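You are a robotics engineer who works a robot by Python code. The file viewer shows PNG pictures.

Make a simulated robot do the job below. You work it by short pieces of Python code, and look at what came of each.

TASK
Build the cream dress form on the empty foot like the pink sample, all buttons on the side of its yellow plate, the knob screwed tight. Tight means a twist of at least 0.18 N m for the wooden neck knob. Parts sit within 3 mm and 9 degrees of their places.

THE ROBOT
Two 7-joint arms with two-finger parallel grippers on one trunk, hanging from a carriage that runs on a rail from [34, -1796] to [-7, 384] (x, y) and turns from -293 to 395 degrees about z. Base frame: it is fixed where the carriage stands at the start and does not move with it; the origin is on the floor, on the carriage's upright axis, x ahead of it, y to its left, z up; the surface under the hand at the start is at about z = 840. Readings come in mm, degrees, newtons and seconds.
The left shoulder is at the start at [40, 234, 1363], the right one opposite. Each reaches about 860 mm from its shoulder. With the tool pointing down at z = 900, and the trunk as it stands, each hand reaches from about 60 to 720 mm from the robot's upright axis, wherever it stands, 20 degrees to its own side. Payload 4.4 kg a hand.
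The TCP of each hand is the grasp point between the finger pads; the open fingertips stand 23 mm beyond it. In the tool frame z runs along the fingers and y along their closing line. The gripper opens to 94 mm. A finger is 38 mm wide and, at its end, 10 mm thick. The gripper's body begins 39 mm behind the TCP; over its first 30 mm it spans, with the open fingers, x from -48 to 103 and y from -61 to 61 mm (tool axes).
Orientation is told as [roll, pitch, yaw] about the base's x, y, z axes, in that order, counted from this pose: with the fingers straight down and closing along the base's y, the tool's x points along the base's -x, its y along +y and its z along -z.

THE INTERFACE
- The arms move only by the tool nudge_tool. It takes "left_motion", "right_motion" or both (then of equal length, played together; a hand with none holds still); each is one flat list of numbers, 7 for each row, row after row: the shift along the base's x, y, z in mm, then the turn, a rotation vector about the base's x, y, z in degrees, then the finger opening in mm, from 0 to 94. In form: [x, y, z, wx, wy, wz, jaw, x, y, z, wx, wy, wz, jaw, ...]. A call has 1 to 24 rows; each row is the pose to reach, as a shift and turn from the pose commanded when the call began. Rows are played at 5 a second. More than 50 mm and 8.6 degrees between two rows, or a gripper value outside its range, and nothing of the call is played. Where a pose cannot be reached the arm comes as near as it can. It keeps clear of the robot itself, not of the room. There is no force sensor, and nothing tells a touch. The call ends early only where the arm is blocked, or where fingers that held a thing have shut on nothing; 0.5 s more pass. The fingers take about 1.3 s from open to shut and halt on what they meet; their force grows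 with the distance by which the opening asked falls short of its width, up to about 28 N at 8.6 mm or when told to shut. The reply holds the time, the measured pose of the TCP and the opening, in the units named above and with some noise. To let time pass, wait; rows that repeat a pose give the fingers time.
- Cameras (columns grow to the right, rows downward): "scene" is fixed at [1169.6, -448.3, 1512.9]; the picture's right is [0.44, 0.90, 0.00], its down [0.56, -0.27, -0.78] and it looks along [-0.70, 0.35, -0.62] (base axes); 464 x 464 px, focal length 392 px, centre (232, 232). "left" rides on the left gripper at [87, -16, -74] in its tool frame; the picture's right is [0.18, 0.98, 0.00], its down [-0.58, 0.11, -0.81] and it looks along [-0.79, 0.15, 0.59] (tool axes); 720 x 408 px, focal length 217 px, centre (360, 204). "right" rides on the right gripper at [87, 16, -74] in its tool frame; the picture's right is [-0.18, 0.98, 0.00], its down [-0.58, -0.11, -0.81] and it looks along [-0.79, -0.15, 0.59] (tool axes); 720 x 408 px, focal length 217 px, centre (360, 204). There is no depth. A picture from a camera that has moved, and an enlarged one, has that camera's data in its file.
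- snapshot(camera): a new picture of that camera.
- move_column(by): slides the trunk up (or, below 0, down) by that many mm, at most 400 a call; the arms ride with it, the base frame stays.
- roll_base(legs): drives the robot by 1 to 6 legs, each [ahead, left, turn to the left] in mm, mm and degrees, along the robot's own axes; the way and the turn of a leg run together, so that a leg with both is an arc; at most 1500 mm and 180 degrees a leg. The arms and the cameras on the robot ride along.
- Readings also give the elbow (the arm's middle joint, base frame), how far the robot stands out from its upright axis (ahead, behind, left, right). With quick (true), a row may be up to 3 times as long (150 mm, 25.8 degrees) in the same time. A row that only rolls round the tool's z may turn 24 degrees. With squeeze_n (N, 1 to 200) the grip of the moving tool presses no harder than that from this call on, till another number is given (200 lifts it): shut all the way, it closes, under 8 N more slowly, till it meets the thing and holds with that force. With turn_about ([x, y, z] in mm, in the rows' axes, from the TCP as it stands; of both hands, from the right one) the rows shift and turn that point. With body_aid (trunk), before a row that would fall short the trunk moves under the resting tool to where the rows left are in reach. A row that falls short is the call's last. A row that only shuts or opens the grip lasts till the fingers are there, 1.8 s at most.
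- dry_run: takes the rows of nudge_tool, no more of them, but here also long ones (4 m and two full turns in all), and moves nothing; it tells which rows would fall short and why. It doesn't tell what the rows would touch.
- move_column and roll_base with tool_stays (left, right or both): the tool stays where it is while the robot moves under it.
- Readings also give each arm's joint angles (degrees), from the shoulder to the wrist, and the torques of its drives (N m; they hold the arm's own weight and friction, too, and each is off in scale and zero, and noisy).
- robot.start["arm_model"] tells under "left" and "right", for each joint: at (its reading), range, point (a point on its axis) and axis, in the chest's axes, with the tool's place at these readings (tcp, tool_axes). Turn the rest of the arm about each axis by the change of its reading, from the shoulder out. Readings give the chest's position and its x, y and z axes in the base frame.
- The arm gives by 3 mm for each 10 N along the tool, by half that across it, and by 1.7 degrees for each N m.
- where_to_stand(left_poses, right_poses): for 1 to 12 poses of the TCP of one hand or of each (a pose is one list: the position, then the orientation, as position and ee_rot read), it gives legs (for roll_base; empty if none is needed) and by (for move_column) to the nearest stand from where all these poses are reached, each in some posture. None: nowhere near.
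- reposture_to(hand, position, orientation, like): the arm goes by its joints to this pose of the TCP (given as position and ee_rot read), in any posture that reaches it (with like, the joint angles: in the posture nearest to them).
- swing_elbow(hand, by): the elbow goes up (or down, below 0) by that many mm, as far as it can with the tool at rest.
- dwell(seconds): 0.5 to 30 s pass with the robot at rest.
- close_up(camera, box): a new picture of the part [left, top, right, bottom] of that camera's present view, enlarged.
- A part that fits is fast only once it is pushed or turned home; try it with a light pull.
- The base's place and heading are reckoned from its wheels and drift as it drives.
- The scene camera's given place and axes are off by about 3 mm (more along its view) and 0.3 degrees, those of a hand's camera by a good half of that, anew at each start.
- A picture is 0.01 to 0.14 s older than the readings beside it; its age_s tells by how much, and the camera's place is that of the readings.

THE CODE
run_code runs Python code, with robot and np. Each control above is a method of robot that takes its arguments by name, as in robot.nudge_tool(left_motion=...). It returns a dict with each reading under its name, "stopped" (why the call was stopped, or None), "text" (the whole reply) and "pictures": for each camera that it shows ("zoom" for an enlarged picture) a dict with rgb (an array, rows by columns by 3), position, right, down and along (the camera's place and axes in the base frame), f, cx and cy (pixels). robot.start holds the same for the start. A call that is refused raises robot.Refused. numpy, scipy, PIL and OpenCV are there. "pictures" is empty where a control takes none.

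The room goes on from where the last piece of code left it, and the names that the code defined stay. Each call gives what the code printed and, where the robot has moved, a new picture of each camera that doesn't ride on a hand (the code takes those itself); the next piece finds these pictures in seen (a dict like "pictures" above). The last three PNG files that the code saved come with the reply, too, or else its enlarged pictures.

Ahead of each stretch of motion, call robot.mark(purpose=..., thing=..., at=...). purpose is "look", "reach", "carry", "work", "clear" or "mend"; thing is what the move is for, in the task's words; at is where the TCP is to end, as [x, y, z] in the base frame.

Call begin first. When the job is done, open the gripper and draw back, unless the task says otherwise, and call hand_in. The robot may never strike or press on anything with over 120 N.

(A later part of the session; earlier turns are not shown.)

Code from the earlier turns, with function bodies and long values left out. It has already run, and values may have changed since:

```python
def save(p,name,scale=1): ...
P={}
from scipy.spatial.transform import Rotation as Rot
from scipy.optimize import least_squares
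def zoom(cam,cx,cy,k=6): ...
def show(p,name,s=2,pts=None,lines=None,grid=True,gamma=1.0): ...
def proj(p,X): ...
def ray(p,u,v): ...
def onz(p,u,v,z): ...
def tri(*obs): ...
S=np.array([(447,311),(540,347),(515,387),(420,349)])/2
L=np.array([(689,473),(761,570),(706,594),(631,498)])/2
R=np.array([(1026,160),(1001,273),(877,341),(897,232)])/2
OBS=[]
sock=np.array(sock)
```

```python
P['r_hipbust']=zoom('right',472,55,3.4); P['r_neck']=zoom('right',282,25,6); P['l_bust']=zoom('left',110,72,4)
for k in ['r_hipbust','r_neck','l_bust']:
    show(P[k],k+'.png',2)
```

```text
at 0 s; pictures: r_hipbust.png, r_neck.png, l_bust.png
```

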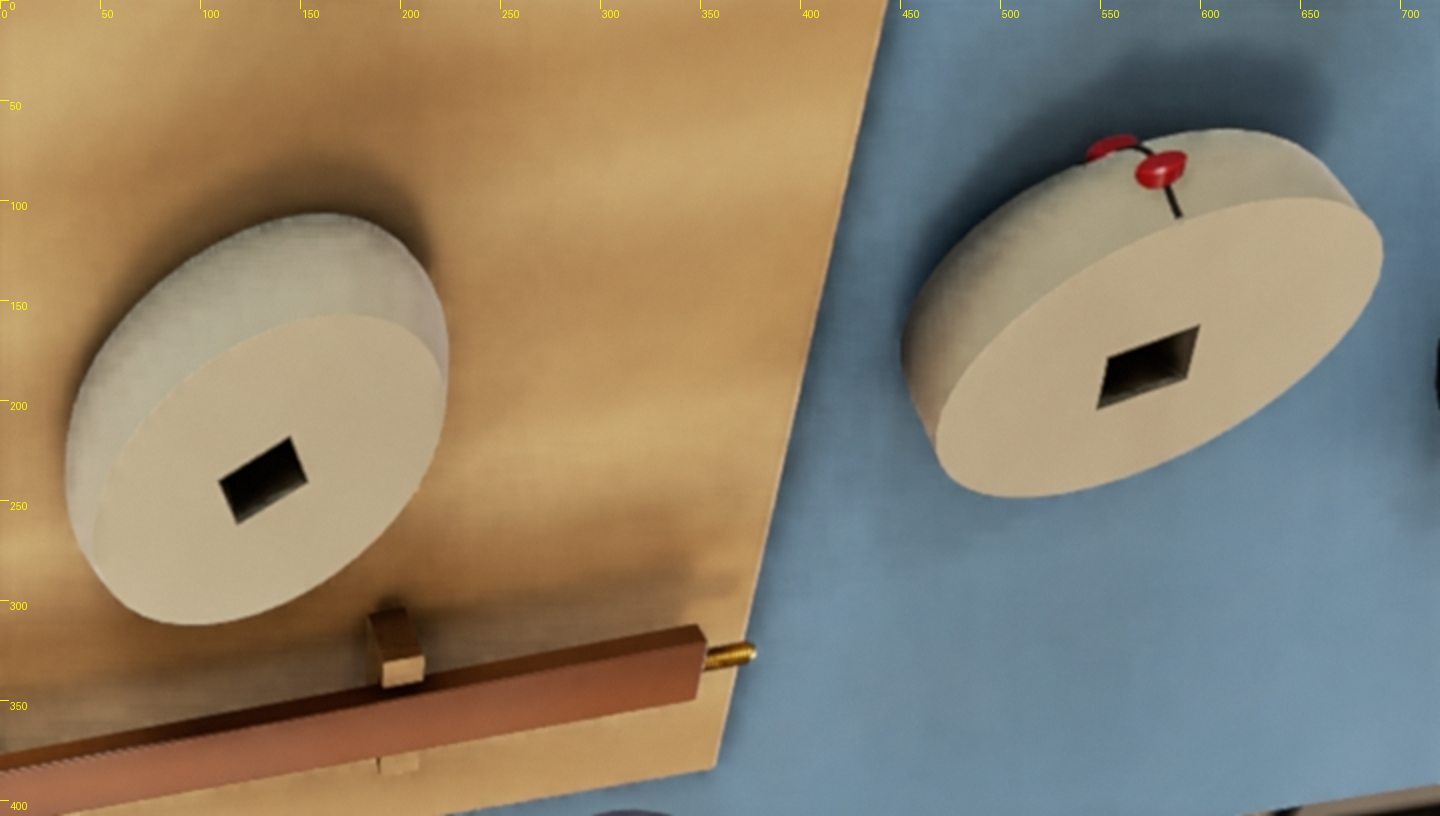

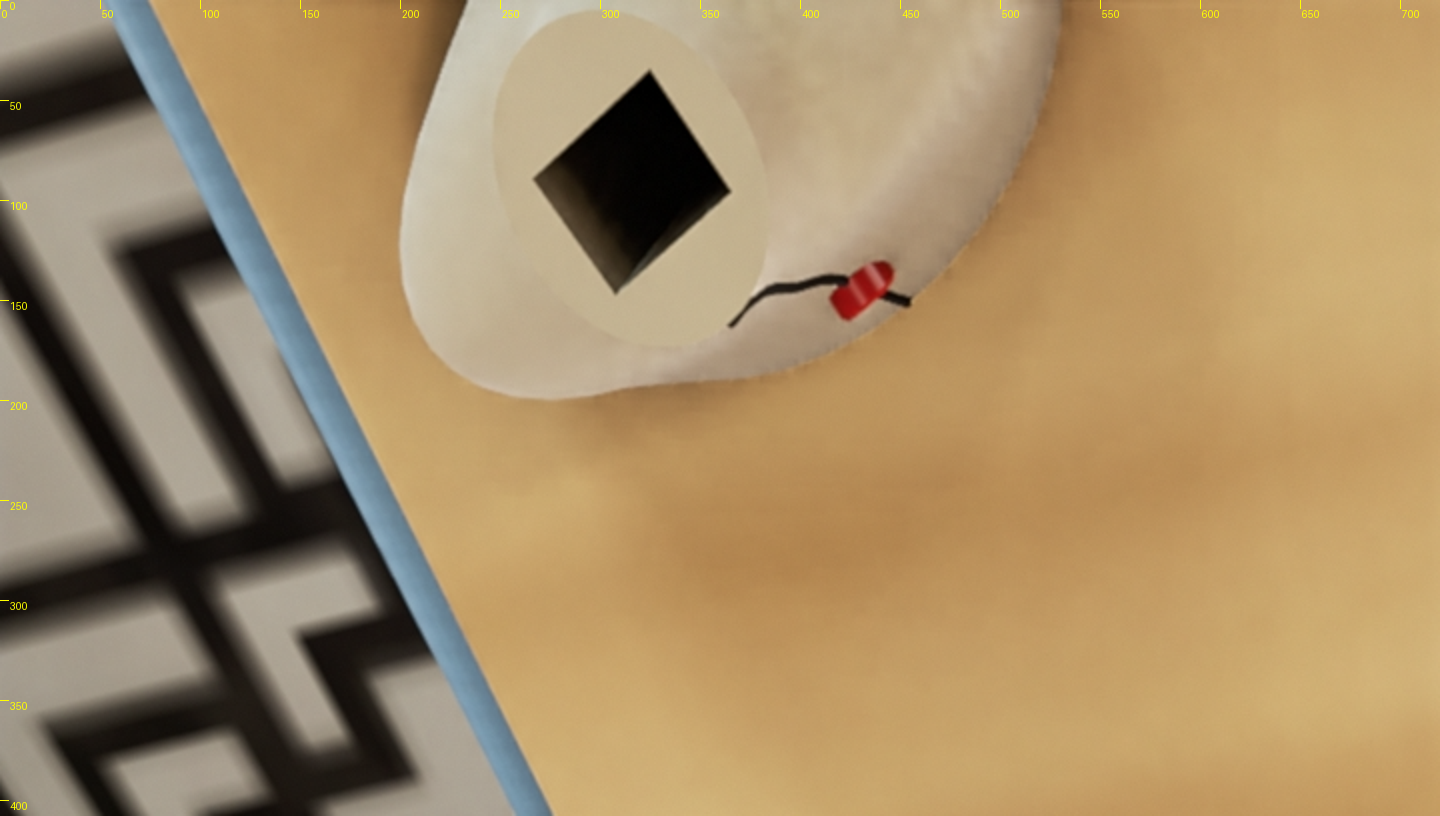

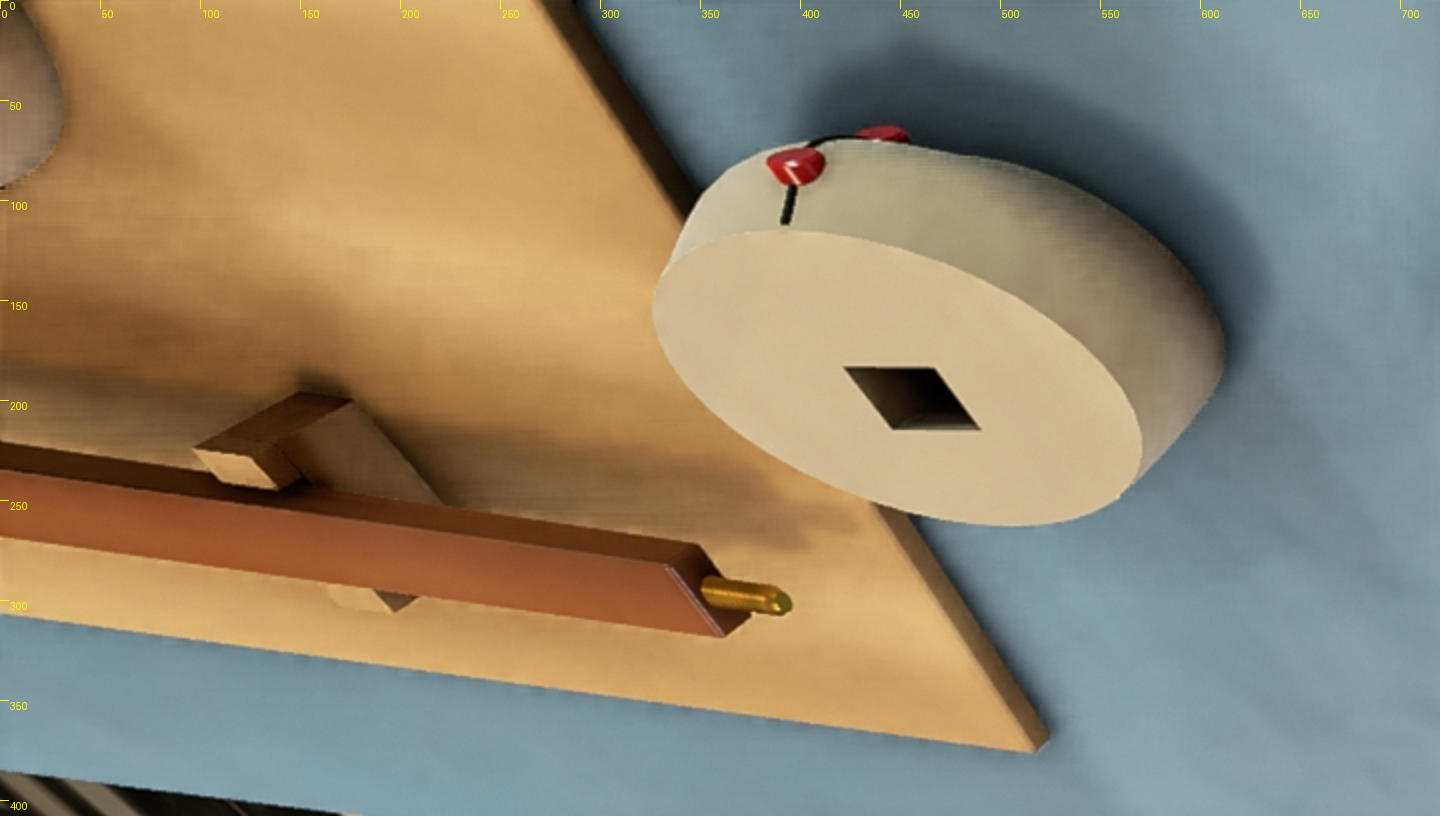

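```python
PTS={}
def add(name,key,u,v,s=2): PTS.setdefault(name,[]).append((key,u/s,v/s))
def add4(name,key,lst,s=2):
    for i,q in enumerate(lst):
        if q is not None: add(f'{name}{i}',key,*q,s=s)
add4('sock','s_foot',S*2);add4('sock','l_foot',L*2);add4('sock','r_foot',R*2)
add4('bust','s_bust',[(426,387),(491,352),(527,383),(463,418)])
add4('bust','r_hipbust',[(1108,358),(1201,324),(1187,378),(1097,410)])
add4('bust','l_bust',[(843,366),(934,368),(982,431),(892,429)])
add4('hip','s_hip',[(400,360),(467,311),(508,339),(441,389)])
add4('hip','r_hipbust',[(218,481),(290,436),(308,482),(237,525)])
add4('neck','s_neck',[(375,337),(455,291),(487,320),(408,366)])
add4('neck','r_neck',[(533,178),(650,69),(732,191),(616,295)])
add4('ptop','s_p2',[(735,291),(776,346)]);add4('ptop','r_p',[(1345,281),(1332,351)]);add4('ptop','l_bust',[(668,564),(723,637)])
add4('pten','s_p1',[(89,495),(123,586)]);add4('pten','r_p',[(27,526),(56,594)])
add('stud','s_p2',819,312);add('stud','r_p',1401,295);add('stud','l_bust',785,603)
add('bc','r_p',1355,431);add('bc','l_bust',1034,753)
add4('plate','s_foot',[(468,229),(675,305),(638,361)]);add4('plate','l_foot',[(891,254),(1036,497),(950,534)]);add4('plate','r_foot',[None,(1358,59),(1162,162)])
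def camof(key): return {'s':0,'l':1,'r':2}[key[0]]
def corr(p,c):
    M=np.array([p['right'],p['down'],p['along']]).T
    U,_,Vt=np.linalg.svd(M);M=U@Vt
    M2=M@Rot.from_rotvec(np.radians(c[3:6])).as_matrix()
    q=dict(p);q['position']=p['position']+M@c[:3];q['right'],q['down'],q['along']=M2.T
    return q
CAL=np.zeros((3,6))
def C(key): return corr(P[key],CAL[camof(key)])
def bundle():
    global CAL,XP
    names=[n for n in PTS if len(PTS[n])>1]
    X0=np.array([tri(*[(P[k],u,v) for k,u,v in PTS[n]])[0] for n in names])
    keys=sorted({k for n in names for k,_,_ in PTS[n]})
    hk=[k for k in keys if k[0]!='s']
    sig=np.array([[3,3,5,.3,.3,.3],[1.7,1.7,2.5,.17,.17,.17],[1.7,1.7,2.5,.17,.17,.17]])
    def f(x):
        cal=x[:18].reshape(3,6);e=x[18:18+6*len(hk)].reshape(-1,6);X=x[18+6*len(hk):].reshape(-1,3)
        cams={k:corr(P[k],cal[camof(k)]+(e[hk.index(k)] if k in hk else 0)) for k in keys}
        res=[(cal/sig).ravel(),(e/np.array([.25,.25,.25,.05,.05,.05])).ravel()]
        for n,Xi in zip(names,X):
            for k,u,v in PTS[n]: res.append((proj(cams[k],Xi)-[u,v])/0.7)
        return np.concatenate(res)
    s=least_squares(f,np.concatenate([np.zeros(18+6*len(hk)),X0.ravel()]))
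    CAL=s.x[:18].reshape(3,6);XP=dict(zip(names,s.x[18+6*len(hk):].reshape(-1,3)))
    print('cost',s.cost,len(s.fun));print(CAL)
bundle()
for n in XP: print(n,XP[n])
def rect(Q):
    Q=np.array(Q);d=(Q[1]-Q[0]+Q[2]-Q[3])/2;e=(Q[3]-Q[0]+Q[2]-Q[1])/2
    return Q.mean(0),round(np.linalg.norm(d),2),round(np.degrees(np.arctan2(d[1],d[0])),2),round(np.linalg.norm(e),2),round(np.degrees(np.arctan2(e[1],e[0])),2)
for n in ['sock','hip','bust','neck']: print(n,rect([XP[f'{n}{i}'] for i in range(4)]))
for k in P:
    if k[0]!='s': print(k,P[k]['position'],P[k]['along']*100)
```

```text
cost 10.088448291931572 180
[[-0.73  1.2  -1.56 -0.11  0.37 -0.1 ]
 [-0.3  -0.46 -0.23  0.05  0.03 -0.01]
 [ 0.74  0.36 -0.78 -0.02  0.   -0.08]]
sock0 [612.73  92.21 881.14]
sock1 [630.24 102.51 881.06]
sock2 [637.89  90.19 880.95]
sock3 [620.07  79.73 881.15]
bust0 [618.04 -74.81 886.14]
bust1 [615.07 -58.34 886.23]
bust2 [625.62 -56.37 886.03]
bust3 [628.52 -72.83 886.12]
hip0 [ 602.66 -262.1   899.08]
hip1 [ 596.59 -246.59  899.1 ]
hip2 [ 606.46 -242.69  899.1 ]
hip3 [ 612.56 -258.23  899.02]
neck0 [ 507.87 -417.86  903.84]
neck1 [ 502.31 -402.03  903.81]
neck2 [ 512.52 -398.43  903.8 ]
neck3 [ 518.13 -414.2   904.03]
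ptop0 [ 670.8  -141.33  878.41]
ptop1 [ 686.12 -141.11  878.79]
pten0 [ 674.35 -438.72  880.44]
pten1 [ 693.51 -438.26  880.7 ]
stud [ 678.57 -127.57  874.17]
bc [ 727.44 -119.25  849.19]
plate0 [574.25 130.87 860.98]
plate1 [615.43 154.61 861.43]
plate2 [626.05 136.21 861.4 ]
sock (array([625.23,  91.16, 881.07]), np.float64(20.49), np.float64(30.44), np.float64(14.49), np.float64(-58.88))
hip (array([ 604.57, -252.4 ,  899.08]), np.float64(16.68), np.float64(111.41), np.float64(10.62), np.float64(21.45))
bust (array([621.81, -65.59, 886.13]), np.float64(16.72), np.float64(100.11), np.float64(10.7), np.float64(10.65))
neck (array([ 510.21, -408.13,  903.87]), np.float64(16.76), np.float64(109.47), np.float64(10.86), np.float64(19.53))
left0 [ 420.3  238.8 1237.7] [ 79.22  14.86 -59.2 ]
right0 [ 453.  -291.2 1245.8] [ 79.32 -14.88 -59.05]
l_foot [ 420.3  238.8 1237.7] [ 79.22  14.86 -59.2 ]
r_foot [ 453.  -291.2 1245.8] [ 79.32 -14.88 -59.05]
r_p [ 453.  -291.2 1245.8] [ 79.32 -14.88 -59.05]
r_hipbust [ 453.  -291.2 1245.8] [ 79.32 -14.88 -59.05]
r_neck [ 453.  -291.2 1245.8] [ 79.32 -14.88 -59.05]
l_bust [ 420.3  238.8 1237.7] [ 79.22  14.86 -59.2 ]
at 0 s; pictures: none, as the robot has not moved
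```

```python
def oz(k,u,v,z,s=2): return onz(C(k),u/s,v/s,z)
def onplane(p,u,v,X0,n):
    d=ray(p,u,v);return p['position']+d*((np.array(X0)-p['position'])@n)/(d@n)
# pole heights
print('tenon bottom',onplane(C('s_p1'),134/2,635/2,XP['pten1'],np.array([1,0,0])), 'pole bottom',onplane(C('s_p2'),774/2,381/2,XP['ptop1'],np.array([1,0,0])))
for q in [(122,505),(143,580),(422,455),(435,514)]: print(q,oz('r_p',*q,879.5))
for a,b in [((128,466),(152,583)),((152,463),(178,583)),((183,480),(200,557)),((272,450),(291,553)),((370,445),(384,523)),((392,417),(412,539)),((416,414),(436,535))]:
    A=oz('r_p',*a,873.7);B=oz('r_p',*b,873.7);m=(A+B)/2
    ang=np.arccos(ray(C('r_p'),a[0]/2,a[1]/2)@ray(C('r_p'),b[0]/2,b[1]/2))
    print(m,ang*np.linalg.norm(m-C('r_p')['position']))
print('table', onplane(C('l_bust'),1050/2,738/2,XP['bc'],np.array([0,1,0])))
# top outlines
def outline(k,pts,c,ang):
    u=np.array([np.cos(np.radians(ang)),np.sin(np.radians(ang)),0]);v=np.array([u[1],-u[0],0])
    Q=np.array([[(oz(k,*q,c[2])-c)@u,(oz(k,*q,c[2])-c)@v] for q in pts])
    s=least_squares(lambda x:np.hypot((Q[:,0]-x[0])/x[2],(Q[:,1]-x[1])/x[3])-1,[0,0,35,25]);return s.x,np.abs(s.fun).max()
print('hip',outline('s_hip',[(525,218),(620,252),(639,305),(560,427),(380,489),(290,465),(268,410),(310,310),(420,238)],np.array([604.57,-252.4,899.08]),111.4))
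print('bust',outline('s_bust',[(530,272),(620,298),(644,345),(600,420),(500,476),(400,491),(315,468),(293,425),(325,355),(420,292)],np.array([621.81,-65.59,886.13]),100.3))
print('neck',outline('s_neck',[(450,277),(500,295),(508,320),(472,366),(410,381),(365,367),(355,340),(385,297)],np.array([510.21,-408.13,903.87]),109.5))
for z in [890,893,896,899]:
    Q=[oz('s_waist',*q,z) for q in [(401,333),(482,335),(468,368),(386,366)]];print(z,rect(Q))
    c,_,a,_,_=rect(Q)
    print('  top',outline('s_waist',[(450,282),(550,298),(590,345),(550,397),(400,428),(310,412),(276,367),(330,307)],c,a))
    print('  bot',outline('s_waist',[(303,572),(320,600),(370,624),(450,634),(540,627),(620,598),(660,568),(669,540)],np.array([c[0],c[1],841]),a), oz('s_waist',448,634,841)-c,oz('s_waist',400,429,z)-c)
print('neck bot',outline('s_neck',[(315,660),(370,675),(470,655),(565,607),(640,550),(678,495)],np.array([510.21,-408.13,849]),109.5),oz('s_neck',565,606,849)-[510.21,-408.13,849])
print('hip bot',oz('s_hip',578,616,849)-[604.57,-252.4,849])
print('knob',oz('s_knob',467,546,841),oz('s_knob',414,512,841),oz('s_knob',518,515,841))
print('sample',oz('s_samp',476,745,881))
```

```text
tenon bottom [ 693.51 -438.6   867.81] pole bottom [ 686.12 -141.08  869.51]
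(122, 505) [ 673.59 -414.6   879.5 ]
(143, 580) [ 694.21 -416.51  879.5 ]
(422, 455) [ 673.82 -342.21  879.5 ]
(435, 514) [ 689.33 -342.25  879.5 ]
[ 683.4  -414.13  873.7 ] 26.9839847246599
[ 684.13 -408.02  873.7 ] 27.72070896613596
[ 683.81 -401.28  873.7 ] 17.754429673681162
[ 683.47 -378.65  873.7 ] 23.387823150959417
[ 682.93 -355.07  873.7 ] 17.530054343963748
[ 682.76 -348.91  873.7 ] 27.257869798413406
[ 682.89 -343.13  873.7 ] 26.995240264343543
table [ 727.76 -119.25  842.41]
hip (array([ 0.07,  0.  , 38.55, 27.76]), np.float64(0.0150083489249635))
bust (array([-0.06, -2.19, 39.79, 25.07]), np.float64(0.011211519822018623))
neck (array([-0.01,  0.12, 13.72, 13.37]), np.float64(0.016481809838301387))
890 (array([ 358.29, -399.52,  890.  ]), np.float64(17.12), np.float64(61.66), np.float64(10.78), np.float64(-27.77))
  top (array([ 0.12,  1.17, 32.53, 23.97]), np.float64(0.01277437718662755))
  bot (array([ 3.25,  7.29, 39.01, 26.7 ]), np.float64(0.008384177396086323)) [ 31.12 -13.48 -49.  ] [ 22.28 -11.68   0.  ]
893 (array([ 362.21, -399.76,  893.  ]), np.float64(17.04), np.float64(61.66), np.float64(10.73), np.float64(-27.77))
  top (array([ 0.12,  1.16, 32.37, 23.85]), np.float64(0.012774380417867714))
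  bot (array([ 1.61,  3.73, 39.01, 26.7 ]), np.float64(0.008384150557682712)) [ 27.21 -13.23 -52.  ] [ 22.17 -11.62   0.  ]
896 (array([ 366.12, -400.  ,  896.  ]), np.float64(16.96), np.float64(61.66), np.float64(10.68), np.float64(-27.77))
  top (array([ 0.12,  1.16, 32.21, 23.74]), np.float64(0.012774383496730213))
  bot (array([-0.04,  0.17, 39.01, 26.7 ]), np.float64(0.008384148071172826)) [ 23.29 -12.99 -55.  ] [ 22.07 -11.56   0.  ]
899 (array([ 370.04, -400.24,  899.  ]), np.float64(16.87), np.float64(61.66), np.float64(10.63), np.float64(-27.77))
  top (array([ 0.12,  1.15, 32.06, 23.62]), np.float64(0.012774345696490164))
  bot (array([-1.68, -3.39, 39.01, 26.7 ]), np.float64(0.008384147698689892)) [ 19.38 -12.75 -58.  ] [ 21.96 -11.51   0.  ]
neck bot (array([ 0.45,  3.52, 39.92, 23.33]), np.float64(0.010657659214179382)) [24.8   9.13  0.  ]
hip bot [27.01 10.76  0.  ]
knob [406.07  52.62 841.  ] [388.32  48.12 841.  ] [400.58  70.31 841.  ]
sample [583.89 345.08 881.  ]
at 0 s; pictures: none, as the robot has not moved
```

```python
P['s_rh']=zoom('scene',135,115,3); P['s_lh']=zoom('scene',380,70,3.5)
R0=np.diag([-1.,1,-1])
def toolR(rd,h): return Rot.from_euler('xyz',rd[h+'_ee_rot'],degrees=True).as_matrix()@R0
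def boxl(p,Rm,lo,hi):
    import itertools
    V=[np.array(v) for v in itertools.product(*zip(lo,hi))]
    return [[p+Rm@a,p+Rm@b] for i,a in enumerate(V) for b in V[i+1:] if (a!=b).sum()==1]
for k,h in [('s_rh','right'),('s_lh','left')]:
    p=np.array(robot.start[h+'_position'])
    show(C(k),k+'.png',2,lines=boxl(p,R0,[-48,-61,-69],[103,61,-39]),pts=[p,P[h+'0']['position']],gamma=0.6)
show(robot.snapshot(camera='scene')['pictures']['scene'],'sc.png',2.5,gamma=0.7)
```

```text
at 0 s; pictures: s_rh.png, s_lh.png, sc.png
```

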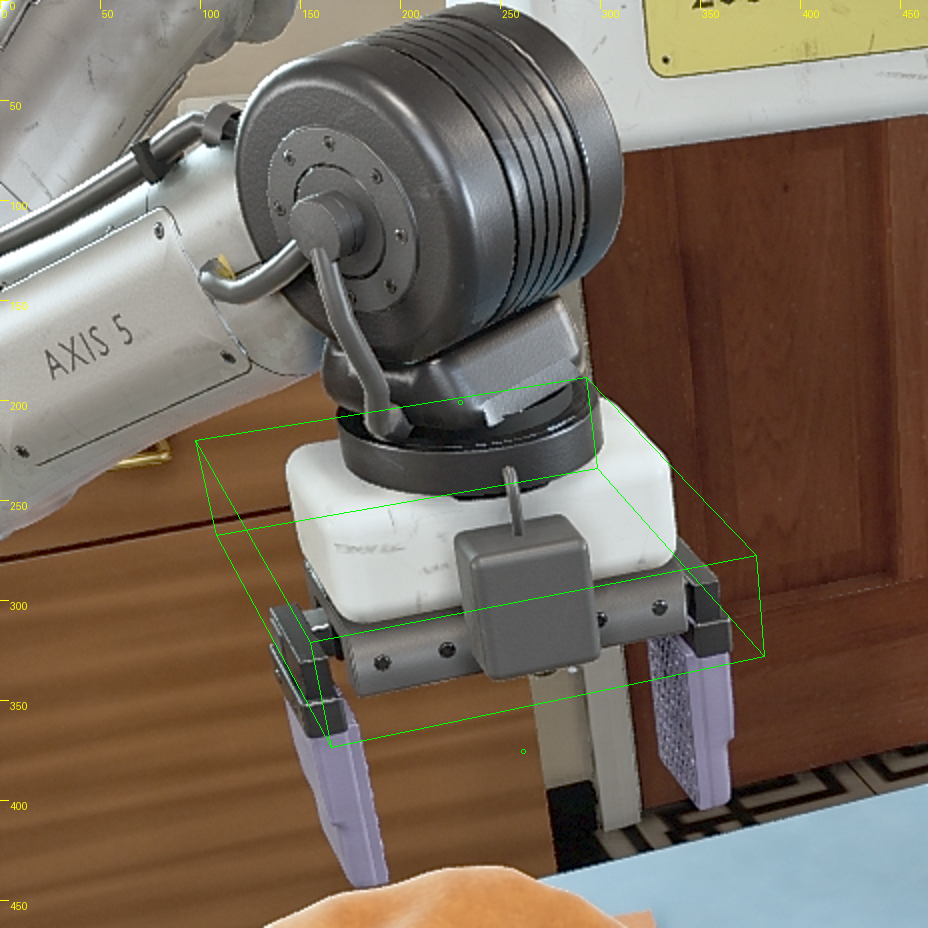

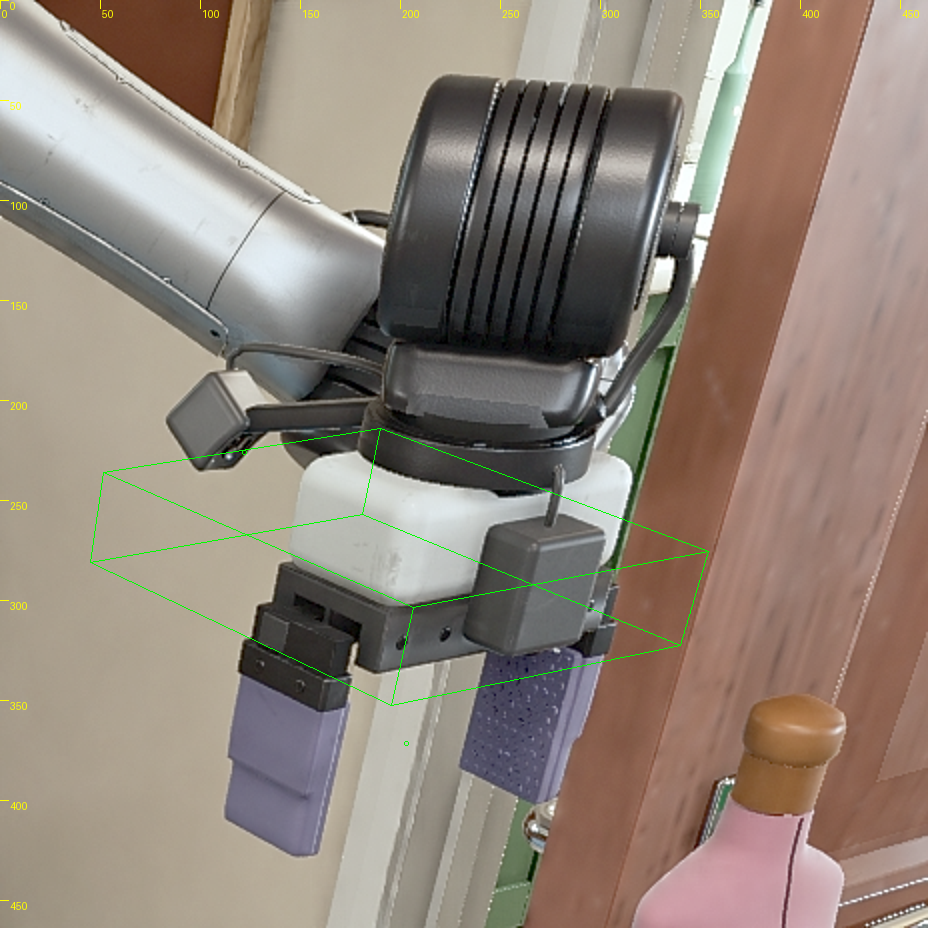

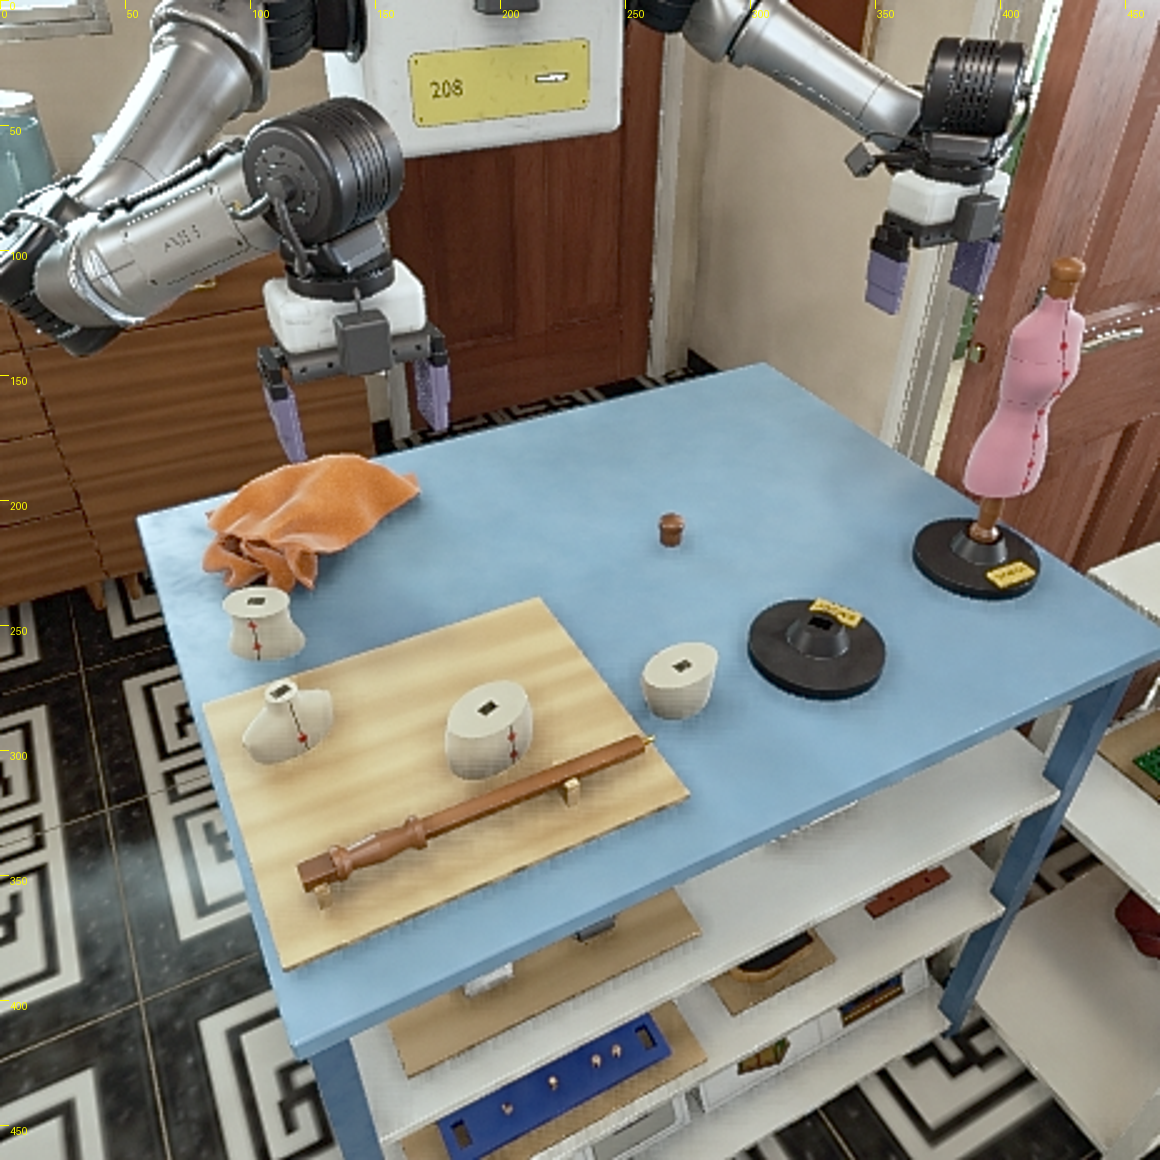

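```python
AM=robot.start['arm_model']
def rodr(a,t):
    K=np.array([[0,-a[2],a[1]],[a[2],0,-a[0]],[-a[1],a[0],0]]);return np.eye(3)+np.sin(t)*K+(1-np.cos(t))*K@K
ARM={h:dict(at=np.array(AM[h]['at']),rng=np.array(AM[h]['range']),pt=np.array(AM[h]['point']),ax=np.array([np.array(a)/np.linalg.norm(a) for a in AM[h]['axis']]),tcp=np.array(AM[h]['tcp']),R=Rot.from_matrix(np.array(AM[h]['tool_axes']).T).as_matrix()) for h in AM}
def fk(h,q):
    A=ARM[h];Rm=np.eye(3);t=np.zeros(3);pts=[];axs=[]
    for i in range(7):
        pts.append(Rm@A['pt'][i]+t);axs.append(Rm@A['ax'][i])
        Ri=rodr(A['ax'][i],np.radians(q[i]-A['at'][i]));t=t+Rm@(A['pt'][i]-Ri@A['pt'][i]);Rm=Rm@Ri
    return Rm@A['tcp']+t,Rm@A['R'],np.array(pts),np.array(axs)
for h in ARM:
    p,Rm,pts,axs=fk(h,np.zeros(7));print(h,p,'\n',Rm,'\n',pts,'\n',axs)
def Rz(a): return rodr([0,0,1],np.radians(a))
def side(head,th,up=True):
    hh,t=np.radians(head),np.radians(th)
    z=np.array([np.cos(hh)*np.cos(t),np.sin(hh)*np.cos(t),-np.sin(t)])
    x=np.array([np.cos(hh)*np.sin(t),np.sin(hh)*np.sin(t),np.cos(t)])*(1 if up else -1)
    return np.array([x,np.cross(z,x),z]).T
P['scene0']=robot.start['pictures']['scene']
for q in [(138,517),(765,363),(302,1050),(1159,640)]: print('table',oz('scene0',*q,841,2.5))
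for q in [(205,575),(310,590),(420,490),(350,545),(210,520)]: print('cloth',oz('scene0',*q,845,2.5))
print('handle',tri((C('scene0'),1142/2.5,330/2.5),(C('left0'),1439/2,225/2)),tri((C('scene0'),1045/2.5,330/2.5),(C('left0'),1365/2,100/2)))
print('trunk bottom',onplane(C('scene0'),620/2.5,130/2.5,[90,0,0],np.array([1,0,0])))
print('wall corner',oz('scene0',692,350,0,2.5),oz('scene0',400,440,0,2.5),'cab',oz('scene0',97,610,0,2.5))
```

```text
left [  40.    234.48 -862.1 ] 
 [[-1.  0. -0.]
 [ 0.  1. -0.]
 [ 0. -0. -1.]] 
 [[  40.    161.4     0.  ]
 [  40.    234.4     0.  ]
 [  39.98  234.41 -112.33]
 [  71.27  234.37 -374.53]
 [  40.07  234.38 -478.69]
 [  40.01  234.39 -700.1 ]
 [  40.01  234.39 -755.1 ]] 
 [[ 0. -1.  0.]
 [ 1.  0. -0.]
 [ 0.  0.  1.]
 [-0. -1.  0.]
 [ 0. -0.  1.]
 [-0. -1.  0.]
 [ 0.  0.  1.]]
right [  39.97 -234.24 -862.  ] 
 [[-1.  0. -0.]
 [ 0.  1.  0.]
 [ 0.  0. -1.]] 
 [[  40.   -161.4     0.  ]
 [  40.   -234.3     0.  ]
 [  40.   -234.31 -112.41]
 [  71.27 -234.36 -374.55]
 [  39.97 -234.26 -478.71]
 [  39.99 -234.17 -700.  ]
 [  40.01 -234.25 -755.  ]] 
 [[ 0. -1.  0.]
 [-1.  0.  0.]
 [-0.  0. -1.]
 [-0. -1. -0.]
 [-0.  0. -1.]
 [-0. -1. -0.]
 [-0.  0. -1.]]
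table [  73.42 -488.16  841.  ]
table [ 60.5  425.22 841.  ]
table [ 794.81 -471.28  841.  ]
table [765.6  421.89 841.  ]
cloth [ 229.39 -436.66  845.  ]
cloth [ 306.07 -339.92  845.  ]
cloth [ 171.36 -168.2   845.  ]
cloth [ 245.18 -278.15  845.  ]
cloth [ 123.79 -412.54  845.  ]
handle (array([ 477.78,  655.29, 1015.88]), array([2.18, 2.18])) (array([ 440.49,  527.48, 1024.02]), array([4.82, 4.82]))
trunk bottom [  90.    144.05 1211.11]
wall corner [-1527.29  1347.55     0.  ] [-1381.27   225.13     0.  ] cab [-936.3  -674.15    0.  ]
at 0 s; pictures: none, as the robot has not moved
```

```python
P['s_door']=zoom('scene',420,140,4); P['l_door']=zoom('left',630,55,3.5)
show(C('s_door'),'a.png',2,gamma=.8);show(C('l_door'),'b.png',2,gamma=.8)
for z in [1000,1020,1040]: print(oz('scene0',977,353,z,2.5))
def ik_all(h,p,Rm,sw=np.arange(-180,180,6.)):
    # chest frame; returns list of (q,elbow,swivel)
    sg=1 if h=='left' else -1
    Sh=np.array([40,234.35*sg,0]);W=p-162*Rm[:,2];d=W-Sh;D=np.linalg.norm(d)
    l1=np.hypot(374.54,31.27);l2=np.hypot(325.5,31.27)
    if D>699.5 or D<150: return []
    g=np.arccos((D*D-l1*l1-l2*l2)/(2*l1*l2));q4=g+np.arctan2(31.27,374.54)+np.arctan2(31.27,325.5)
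    R4=rodr([0,-1,0],q4);E0=np.array([31.27,0,-374.54]);W0=E0+R4@np.array([-31.27,0,-325.5])
    a0=W0/np.linalg.norm(W0);b0=E0-a0*(a0@E0);b0/=np.linalg.norm(b0);F0=np.array([a0,b0,np.cross(a0,b0)]).T
    a=d/D;dn=np.array([0,0,-1.]);dn=dn-a*(a@dn);dn/=np.linalg.norm(dn);out=[]
    for s in sw:
        b=rodr(a,np.radians(s*sg))@dn;R3=np.array([a,b,np.cross(a,b)]).T@F0.T
        e=Rot.from_matrix(R3).as_euler('YXZ',degrees=True)
        Rw=(R3@R4).T@Rm@R0.T;w=Rot.from_matrix(Rw).as_euler('ZYZ',degrees=True)
        for e_ in [e,[e[0]+180,180-e[1],e[2]+180]]:
          for w_ in [w,[w[0]+180,-w[1],w[2]+180]]:
            q=np.array([-e_[0],sg*e_[1],sg*e_[2],np.degrees(q4),sg*w_[0],-w_[1],sg*w_[2]]);q=(q+180)%360-180
            m=np.minimum(q-ARM[h]['rng'][:,0],ARM[h]['rng'][:,1]-q).min()
            if m>0: out.append((q,Sh+R3@E0,s,m))
    return out
def chest(y,hd,dz): return np.array([-0.0188*y,y,1363.7+dz]),Rz(hd)
def best(h,p,Rm,st,zmin=950):
    c,Rc=chest(*st);o=ik_all(h,Rc.T@(np.array(p,float)-c),Rc.T@Rm,sw=np.arange(-10,150,10.))
    o=[(q,c+Rc@E,s,m) for q,E,s,m in o if (c+Rc@E)[2]>zmin]
    return o
import warnings;warnings.filterwarnings('ignore')
print([o for o in ik_all('right',ARM['right']['tcp']-[0,0,2],R0)][:2])
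poses={'polepick':([682,-310,876],side(-90,65)@np.diag([-1,-1,1])),'poleplace':([625,91,985],side(120,25)),
'hip-90':([604,-252,880],side(-68.6,25)),'hip0':([604,-252,880],side(21,25)),
'waist-90':([366,-400,875],side(-118,25)),'waist0':([366,-400,875],side(-28,25)),'waist90':([366,-400,875],side(62,25)),
'bust-90':([622,-66,872],side(100,25)),'bust180':([622,-66,872],side(10,25)),'neck-90':([510,-408,880],side(-70,25)),
'p30hi':([625,91,1210],side(30,25)),'p30lo':([625,91,985],side(30,25)),'p120hi':([625,91,1210],side(120,25)),'p-60hi':([625,91,1210],side(-60,25)),'p-60lo':([625,91,1085],side(-60,25)),'knobtop':([625,91,1190],R0)}
for st in [(0,0,0),(0,0,-150),(0,25,-150),(0,-30,-150),(-200,-30,-150),(0,-60,-150)]:
    print('==',st)
    for n,(p,Rm) in poses.items():
        for h in ['right','left']:
            o=best(h,p,Rm,st)
            if o:
                b=max(o,key=lambda t:t[3]);print(f'  {n:10s}{h:6s}',b[0].round(),b[1].round(),b[2],round(b[3]))
```

```text
ist90   right  [-21.  43.  18. 105. 107. -68. 104.] [ -28. -496.  952.] 60.0 39
  bust-90   right  [  66.   20.  -91.   47.  -29.   64. -103.] [ 372. -333. 1067.] 90.0 43
  bust180   right  [ 58.  26. -89.  91.  -8. -56. -91.] [ 335. -373. 1027.] 80.0 49
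  bust180   left   [ 57.   0. -89.  70.  -8. -79. -84.] [ 355.  203. 1011.] 70.0 23
  neck-90   right  [  85.   43. -129.  100.   34. -101.  -34.] [ 326. -473. 1167.] 120.0 14
  p30hi     right  [  95.   14.  -86.   93.   40.  -56. -114.] [ 409. -296. 1250.] 90.0 37
  p30hi     left   [ 123.   12. -123.   97.   58.  -86.  -64.] [ 360.  286. 1404.] 130.0 24
  p30lo     right  [  70.   13.  -89.   88.   11.  -49. -108.] [ 390. -289. 1088.] 80.0 36
  p30lo     left   [  96.   10. -125.   92.   36.  -90.  -52.] [ 413.  277. 1233.] 120.0 22
  p120hi    right  [ 95.  -2. -88.  32. -24.  89. -84.] [ 412. -190. 1248.] 90.0 21
  p-60hi    left   [  66.   30.  -41.   96. -100.   61.  -10.] [ 354.  407. 1099.] 50.0 48
  p-60lo    left   [  47.   25.  -32.   96. -109.   61.  -21.] [312. 379. 999.] 40.0 48
  knobtop   right  [104. -11. -93.  37. 103. -98.  49.] [ 391. -131. 1302.] 100.0 12
  knobtop   left   [ 117.   14. -117.   67.  122.  -84.   45.] [ 375.  301. 1370.] 120.0 30
== (0, 25, -150)
  polepick  right  [  81.   64. -109.   79. -108.   80.  -43.] [ 443. -407. 1172.] 110.0 35
  poleplace right  [ 73.  42. -87.  71. -32.  62. -91.] [ 491. -278. 1126.] 90.0 53
  hip-90    right  [  84.   52. -128.  100. -134.  108.  155.] [ 476. -347. 1167.] 120.0 7
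  hip0      right  [ -24.   50.    8.  113.   14.  -28. -141.] [ 197. -486.  983.] 70.0 31
  waist-90  right  [  90.   77. -145.  119.   74. -107.   15.] [ 379. -480. 1188.] 130.0 2
  waist0    right  [ -49.    3.   35.  137.  -18.  -42. -128.] [ -90. -341.  951.] 60.0 7
  waist90   right  [-50.  22.  53. 109. 114. -72.  95.] [ -18. -450.  983.] 70.0 16
  bust-90   right  [ 44.  58. -66.  79. -36.  51. -97.] [ 412. -401. 1063.] 90.0 64
  bust180   right  [ 22.  50. -49. 111. -15. -63. -99.] [ 355. -392.  981.] 70.0 33
  neck-90   right  [  65.   81. -112.  116.   25. -107.  -30.] [ 359. -494. 1165.] 120.0 8
  p30hi     right  [  68.   38.  -49.  116.   29.  -83. -128.] [ 491. -265. 1115.] 60.0 28
  p30hi     left   [101. -12. -93.  72.  37. -88. -89.] [ 304.  281. 1280.] 100.0 11
  p30lo     right  [  35.   33.  -43.  111.    3.  -64. -131.] [ 399. -279.  959.] 50.0 33
  p30lo     left   [ 72. -13. -94.  66.   8. -84. -86.] [ 293.  268. 1099.] 80.0 10
  p120hi    right  [ 97.  44. -91.  77. -25.  68. -73.] [ 497. -292. 1249.] 90.0 47
  p-60hi    right  [ 122.    5. -134.   76.  -91.  112.  134.] [ 439.  -66. 1394.] 140.0 3
  p-60hi    left   [ 95.   5. -87.  67. 129. -37. 141.] [ 275.  390. 1249.] 90.0 28
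  p-60lo    right  [ 111.    3. -138.   76.   87. -107.  -36.] [ 461.  -45. 1326.] 140.0 8
  p-60lo    left   [ 85.   5. -92.  67. 131. -30. 130.] [ 275.  391. 1181.] 90.0 28
  knobtop   right  [ 116.   29. -111.   78.  -66.   87. -111.] [ 484. -204. 1355.] 110.0 28
== (0, -30, -150)
  poleplace left   [ 101.   28. -146.   70.  118. -113.   -6.] [ 524.  154. 1255.] 140.0 1
  hip-90    left   [  64.   32.  -94.   84.    2.  -17. -106.] [ 498.  185. 1067.] 90.0 53
  hip0      right  [  68.   12.  -99.   68.   13.  -10. -115.] [ 192. -435. 1069.] 90.0 35
  hip0      left   [  77.   -0. -119.   60. -144.   95.  128.] [ 450.  -24. 1116.] 110.0 20
  waist-90  right  [  88.    2. -137.   78.   81. -106.  -14.] [ 246. -402. 1175.] 130.0 9
  waist-90  left   [ 62.   9. -93.  74. 122. -21. 116.] [ 452.   42. 1037.] 80.0 32
  waist0    right  [ 37.  42. -73. 115. -17. -67. -98.] [ -33. -513.  980.] 70.0 29
  waist0    left   [ 50.  -8. -90.  77. -15. -87. -88.] [356. -29. 980.] 60.0 15
  waist90   right  [ 48.  45. -69.  85. -49.  52. -87.] [ -18. -545. 1031.] 80.0 59
  bust-90   left   [  79.    1. -143.   33.  106. -114.  -24.] [ 461.   -7. 1115.] 140.0 1
  bust180   right  [  58.  -10.  -92.   60.   -2.  -35. -107.] [ 232. -292. 1020.] 70.0 13
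  bust180   left   [ 37.  32. -61.  98. -18. -94. -89.] [422. 230. 957.] 60.0 21
  neck-90   right  [  78.    6. -119.   71.   29.  -91.  -53.] [ 226. -417. 1123.] 110.0 24
  neck-90   left   [  63.    9.  -92.   70.    5.  -25. -110.] [ 455.   43. 1041.] 80.0 32
  p30hi     left   [ 45.  -5.   9. 123. 123. 100.   5.] [385.  15. 971.] -10.0 15
  p30lo     left   [ 102.   48. -135.  118.   34. -103.  -40.] [ 513.  280. 1247.] 120.0 12
  p-60hi    left   [  29.   47.   14.  120. -107.   83.   -3.] [ 420.  349. 1009.] 30.0 24
  p-60lo    left   [   8.   45.   15.  120. -109.   66.  -13.] [345. 384. 962.] 40.0 24
  knobtop   left   [ 130.   61. -121.   99.  109.  -92.   64.] [ 455.  370. 1333.] 100.0 23
== (-200, -30, -150)
  polepick  left   [ 70.  40. -87.  72.  92. -54. -32.] [ 514.   25. 1109.] 90.0 60
  poleplace left   [ 106.   56. -146.   83.   94. -114.  -11.] [ 499.  130. 1253.] 130.0 1
  hip-90    left   [  15.   45.  -30.  103. -117.   29.  -18.] [368. 156. 956.] 60.0 41
  hip0      right  [  58.   -6.  -91.   67.    5.  -29. -118.] [ 228. -517. 1018.] 70.0 17
  hip0      left   [  86.   26. -131.  100. -147.  100.  145.] [ 525.  -68. 1167.] 120.0 15
  waist-90  right  [  87.  -21. -138.   73.  101. -110.   -1.] [ 293. -458. 1170.] 130.0 2
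  waist-90  left   [ 33.  35. -62. 108.  87. -39. 132.] [414.  56. 950.] 60.0 36
  waist0    right  [  51.   17. -102.  116.  -18. -100.  -83.] [ 124. -636.  980.] 70.0 15
  waist0    left   [  51.   18. -102.  117.  -17. -103.  -81.] [443. -80. 979.] 70.0 12
  waist90   right  [ 35.  33. -64. 106.  91. -41. 128.] [   6. -679.  952.] 60.0 38
  waist90   left   [  87.  -19. -138.   74.  104. -109.    1.] [ 384. -312. 1172.] 130.0 4
  bust-90   left   [  86.   34. -135.   75.   89. -108.  -10.] [ 529.  -10. 1170.] 130.0 7
  bust180   left   [  7.  53. -34. 115. -19. -80. -91.] [346. 206. 979.] 70.0 29
  neck-90   right  [  73.  -13. -116.   67.   32. -107.  -50.] [ 271. -493. 1095.] 100.0 8
  neck-90   left   [  42.   38.  -72.  105.    9.  -30. -132.] [447.  54. 988.] 70.0 39
  p30hi     left   [ 38.  97. -29. 131.  35. -98. -90.] [ 344.  305. 1255.] 90.0 13
  p30lo     left   [ -14.   51.   11.  125.   -9.  -89. -108.] [280. 251. 982.] 60.0 19
  p-60hi    left   [-21.  65.  58. 108. -73.  71. -28.] [ 303.  304. 1084.] 50.0 36
  p-60lo    left   [-12.  48.  48. 108. -84.  76. -39.] [277. 251. 980.] 40.0 36
  knobtop   left   [  2. 115.  -4. 100. 115. -84.  37.] [ 348.  264. 1373.] 110.0 31
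== (0, -60, -150)
  polepick  left   [ 61.  57. -75.  75.  84. -52. -16.] [ 583.   58. 1109.] 90.0 63
  poleplace left   [ -44.  113.   -5.   96.  114. -105.    4.] [ 583.  150. 1296.] 140.0 10
  hip-90    left   [   6.   61.  -29.  108.    5.  -25. -123.] [ 524.  202. 1023.] 80.0 36
  hip0      left   [  84.   38. -128.   93.   45. -105.  -30.] [ 560.  -77. 1164.] 120.0 10
  waist-90  left   [  28.   39.  -49.  102. -108.   30.  -28.] [494.  51. 955.] 60.0 42
  waist0    right  [  54.   11.  -91.   93.   -8.  -53. -102.] [ -69. -435.  994.] 70.0 34
  waist0    left   [  86.   11. -133.  101.   30.  -99.  -36.] [ 448. -214. 1164.] 120.0 14
  waist90   right  [  64.    2.  -89.   47.  -40.   69. -100.] [   3. -435. 1051.] 80.0 25
  waist90   left   [  82.  -10. -145.   44.  114. -113.  -13.] [ 331. -270. 1139.] 140.0 2
  bust-90   left   [  86.   52. -134.   78.  102. -108.    2.] [ 590.   11. 1174.] 130.0 7
  bust180   left   [  -9.   53.  -18.  119.  -19. -101.  -82.] [473. 233. 977.] 70.0 14
  neck-90   left   [  28.   40.  -46.  100.    1.  -40. -128.] [498.  55. 959.] 60.0 44
  p30hi     left   [  37.   22.   41.  142.  -49. -110.  170.] [472. -33. 956.] -10.0 2
  p30lo     left   [  -1.  104.  -45.  136.   26. -104.  -29.] [ 555.  247. 1280.] 130.0 8
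  p-60hi    left   [-16.  45.  85. 129. -94.  95.  -6.] [438. 282. 979.] 20.0 15
  p-60lo    left   [-43.  31.  76. 129. -93.  62. -21.] [314. 368. 986.] 50.0 15
  knobtop   left   [ 53. 123. -48. 116. 111. -90.  61.] [ 441.  361. 1342.] 100.0 24
at 0 s; pictures: a.png, b.png
```

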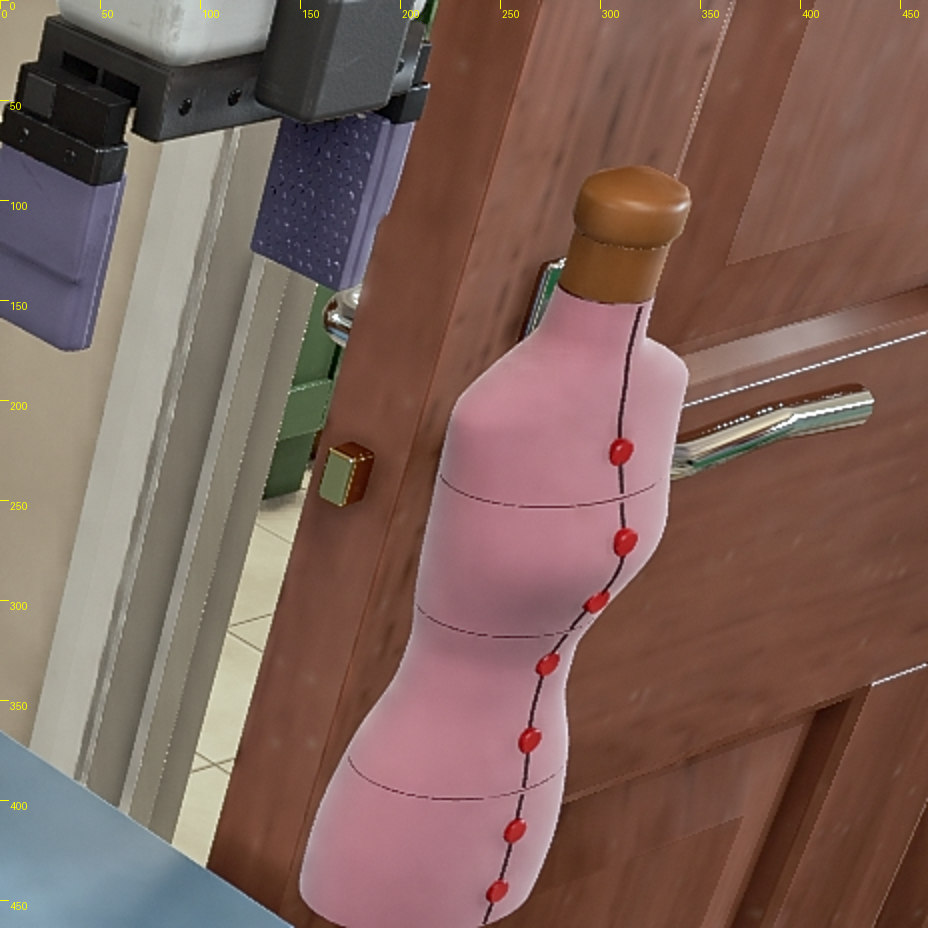

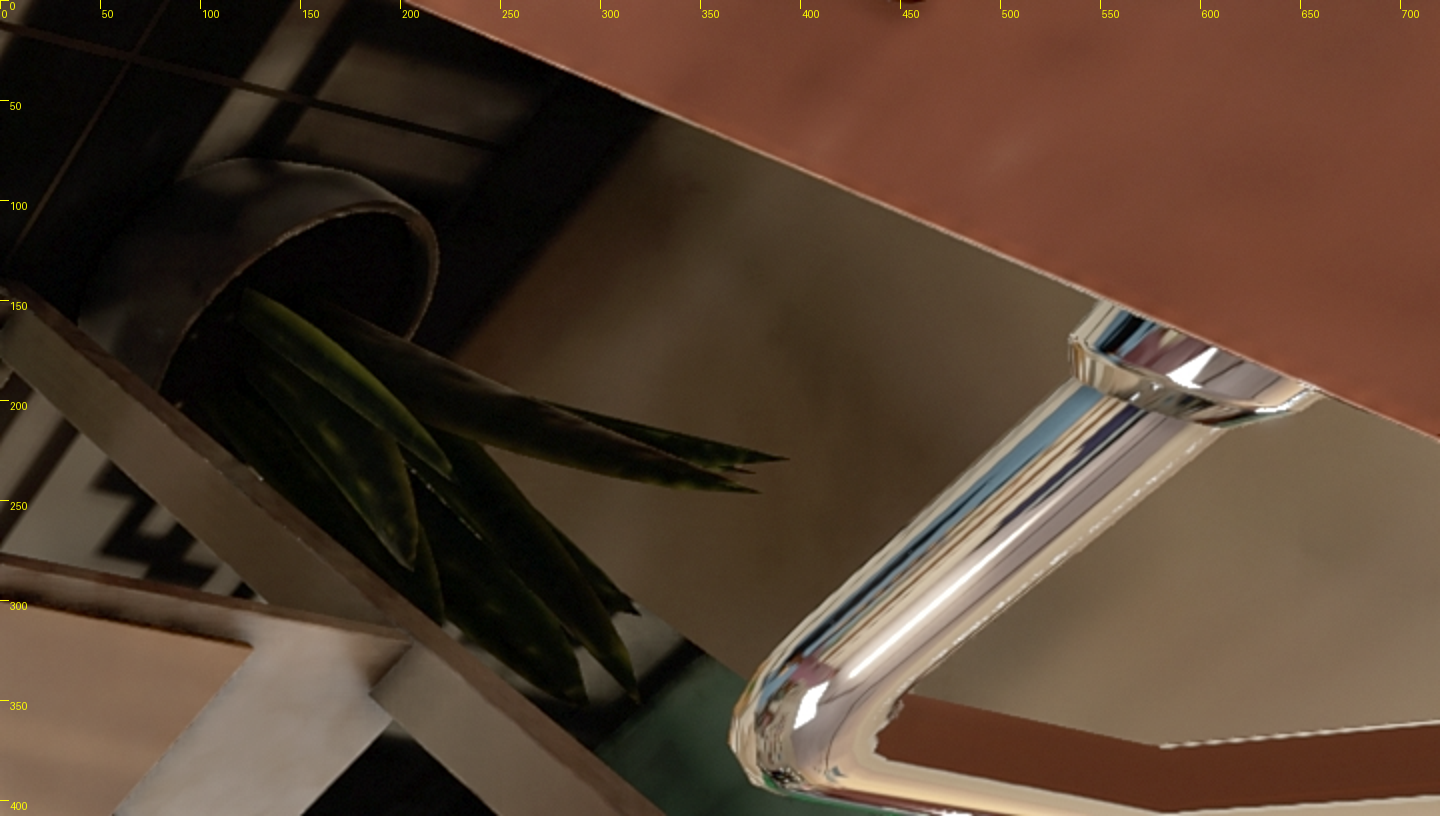

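```python
poses['waist-90']=([370,-392,888],side(-118,27))
names=['polepick','poleplace','hip-90','hip0','waist-90','waist0','bust-90','neck-90','p30hi','p30lo','p120hi','knobtop']
print(' '*18,names)
for y in [0,120]:
  for hd in [-20,0,12,25]:
    for dz in [50,-50,-150]:
        row=[]
        for n in names:
            o=best('right',*poses[n],(y,hd,dz))
            if o:
                b=max(o,key=lambda t:t[3]);row.append(f'{b[3]:3.0f}@{b[2]:3.0f}')
            else: row.append('   -   ')
        print(f'{y:4d}{hd:4d}{dz:5d}',' | '.join(row))
P['s_cloth']=zoom('scene',125,220,4);show(C('s_cloth'),'a.png',2)
```

```text
['polepick', 'poleplace', 'hip-90', 'hip0', 'waist-90', 'waist0', 'bust-90', 'neck-90', 'p30hi', 'p30lo', 'p120hi', 'knobtop']
   0 -20   50    -    |    -    |    -    |  27@ 70 |  16@120 |  58@ 70 |    -    |  28@ 80 |  12@ 80 |    -    |    -    |    -   
   0 -20  -50    -    |    -    |    -    |  42@ 80 |   8@120 |  38@ 30 |    -    |  30@ 30 |  12@ 90 |   8@ 70 |    -    |    -   
   0 -20 -150    -    |    -    |  17@ 90 |  49@ 90 |   9@130 |  23@ 70 |    -    |  19@120 |  12@100 |  11@ 80 |    -    |    -   
   0   0   50    -    |    -    |    -    |  57@ 90 |  15@-10 |  49@ 70 |    -    |  39@ 30 |  37@ 80 |  28@ 70 |    -    |  15@ 90
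   0   0  -50    -    |    -    |  25@ 20 |  61@ 80 |   9@130 |  29@ 30 |    -    |  33@ 20 |  37@ 90 |  33@ 80 |  22@ 90 |  15@ 90
   0   0 -150  36@110 |    -    |  15@120 |  46@ 80 |   5@130 |  13@ 70 |  43@ 90 |  14@120 |  37@ 90 |  36@ 80 |  21@ 90 |  12@100
   0  12   50    -    |    -    |  30@ 20 |  69@100 |  20@130 |  45@110 |    -    |  38@ 30 |  43@ 60 |  43@ 80 |  43@ 90 |  34@100
   0  12  -50  41@110 |  31@ 60 |  26@ 10 |  52@ 80 |  13@130 |  26@ 40 |  42@ 60 |  34@ 20 |  39@ 60 |  48@ 80 |  45@100 |  33@110
   0  12 -150  35@110 |  42@ 90 |  11@120 |  37@ 80 |   2@120 |   9@ 70 |  59@ 90 |  10@120 |  39@ 70 |  44@ 60 |  41@100 |  30@120
   0  25   50  41@ 80 |  33@ 50 |  31@ 10 |  65@100 |  26@140 |  34@140 |  22@-10 |  38@ 30 |  31@ 50 |  57@ 80 |  53@ 90 |  36@100
   0  25  -50  42@110 |  51@ 90 |  26@ 10 |  45@ 80 |  13@130 |  21@ 60 |  60@ 90 |  32@ 30 |  27@ 40 |  43@ 50 |  51@ 90 |  34@110
   0  25 -150  35@110 |  53@ 90 |   7@120 |  31@ 70 |   1@120 |   7@ 60 |  64@ 90 |   8@120 |  28@ 60 |  33@ 50 |  47@ 90 |  28@110
 120 -20   50    -    |    -    |    -    |    -    |  23@120 |  67@ 90 |    -    |    -    |  28@ 80 |  18@ 70 |    -    |    -   
 120 -20  -50    -    |    -    |  17@ 80 |  47@ 90 |  17@-10 |  47@ 50 |    -    |  42@ 50 |  29@ 90 |  24@ 70 |    -    |    -   
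 120 -20 -150    -    |    -    |  27@110 |  56@ 90 |  10@130 |  32@ 70 |    -    |  31@110 |  28@ 90 |  27@ 80 |    -    |    -   
 120   0   50    -    |    -    |  28@ 30 |  48@ 50 |  24@  0 |  58@110 |    -    |  48@ 50 |  44@ 70 |  44@ 80 |  31@110 |  33@100
 120   0  -50    -    |    -    |  33@ 20 |  69@ 90 |  21@-10 |  38@ 50 |    -    |  44@ 30 |  40@ 70 |  50@ 80 |  31@110 |  33@110
 120   0 -150  35@100 |  30@110 |  21@120 |  54@100 |   5@130 |  23@ 70 |  41@100 |  23@110 |  40@ 80 |  45@ 70 |  26@110 |  29@120
 120  12   50    -    |    -    |  40@ 30 |  59@ 70 |  26@  0 |  52@140 |    -    |  48@ 40 |  33@ 60 |  59@ 80 |  41@100 |  36@100
 120  12  -50  39@ 80 |  38@100 |  34@ 20 |  61@ 90 |  15@130 |  28@ 60 |  35@ 80 |  45@ 30 |  29@ 60 |  45@ 70 |  40@100 |  35@110
 120  12 -150  40@110 |  41@100 |  17@120 |  46@100 |   3@120 |  19@ 70 |  49@100 |  23@120 |  30@ 60 |  35@ 60 |  36@100 |  27@110
 120  25   50  26@-10 |  42@110 |  40@ 30 |  66@130 |  26@ 10 |  27@ 60 |    -    |  49@ 50 |  23@ 50 |  49@ 60 |  48@100 |  37@100
 120  25  -50  47@110 |  46@100 |  35@ 20 |  55@130 |  21@140 |  21@ 60 |  48@100 |  44@ 40 |  18@ 40 |  35@ 60 |  43@ 90 |  30@100
 120  25 -150  40@110 |  48@100 |  14@120 |  41@140 |  17@140 |  13@ 70 |  55@110 |  26@ 60 |  19@ 40 |  25@ 60 |  39@ 90 |  26@110
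at 0 s; pictures: a.png
```

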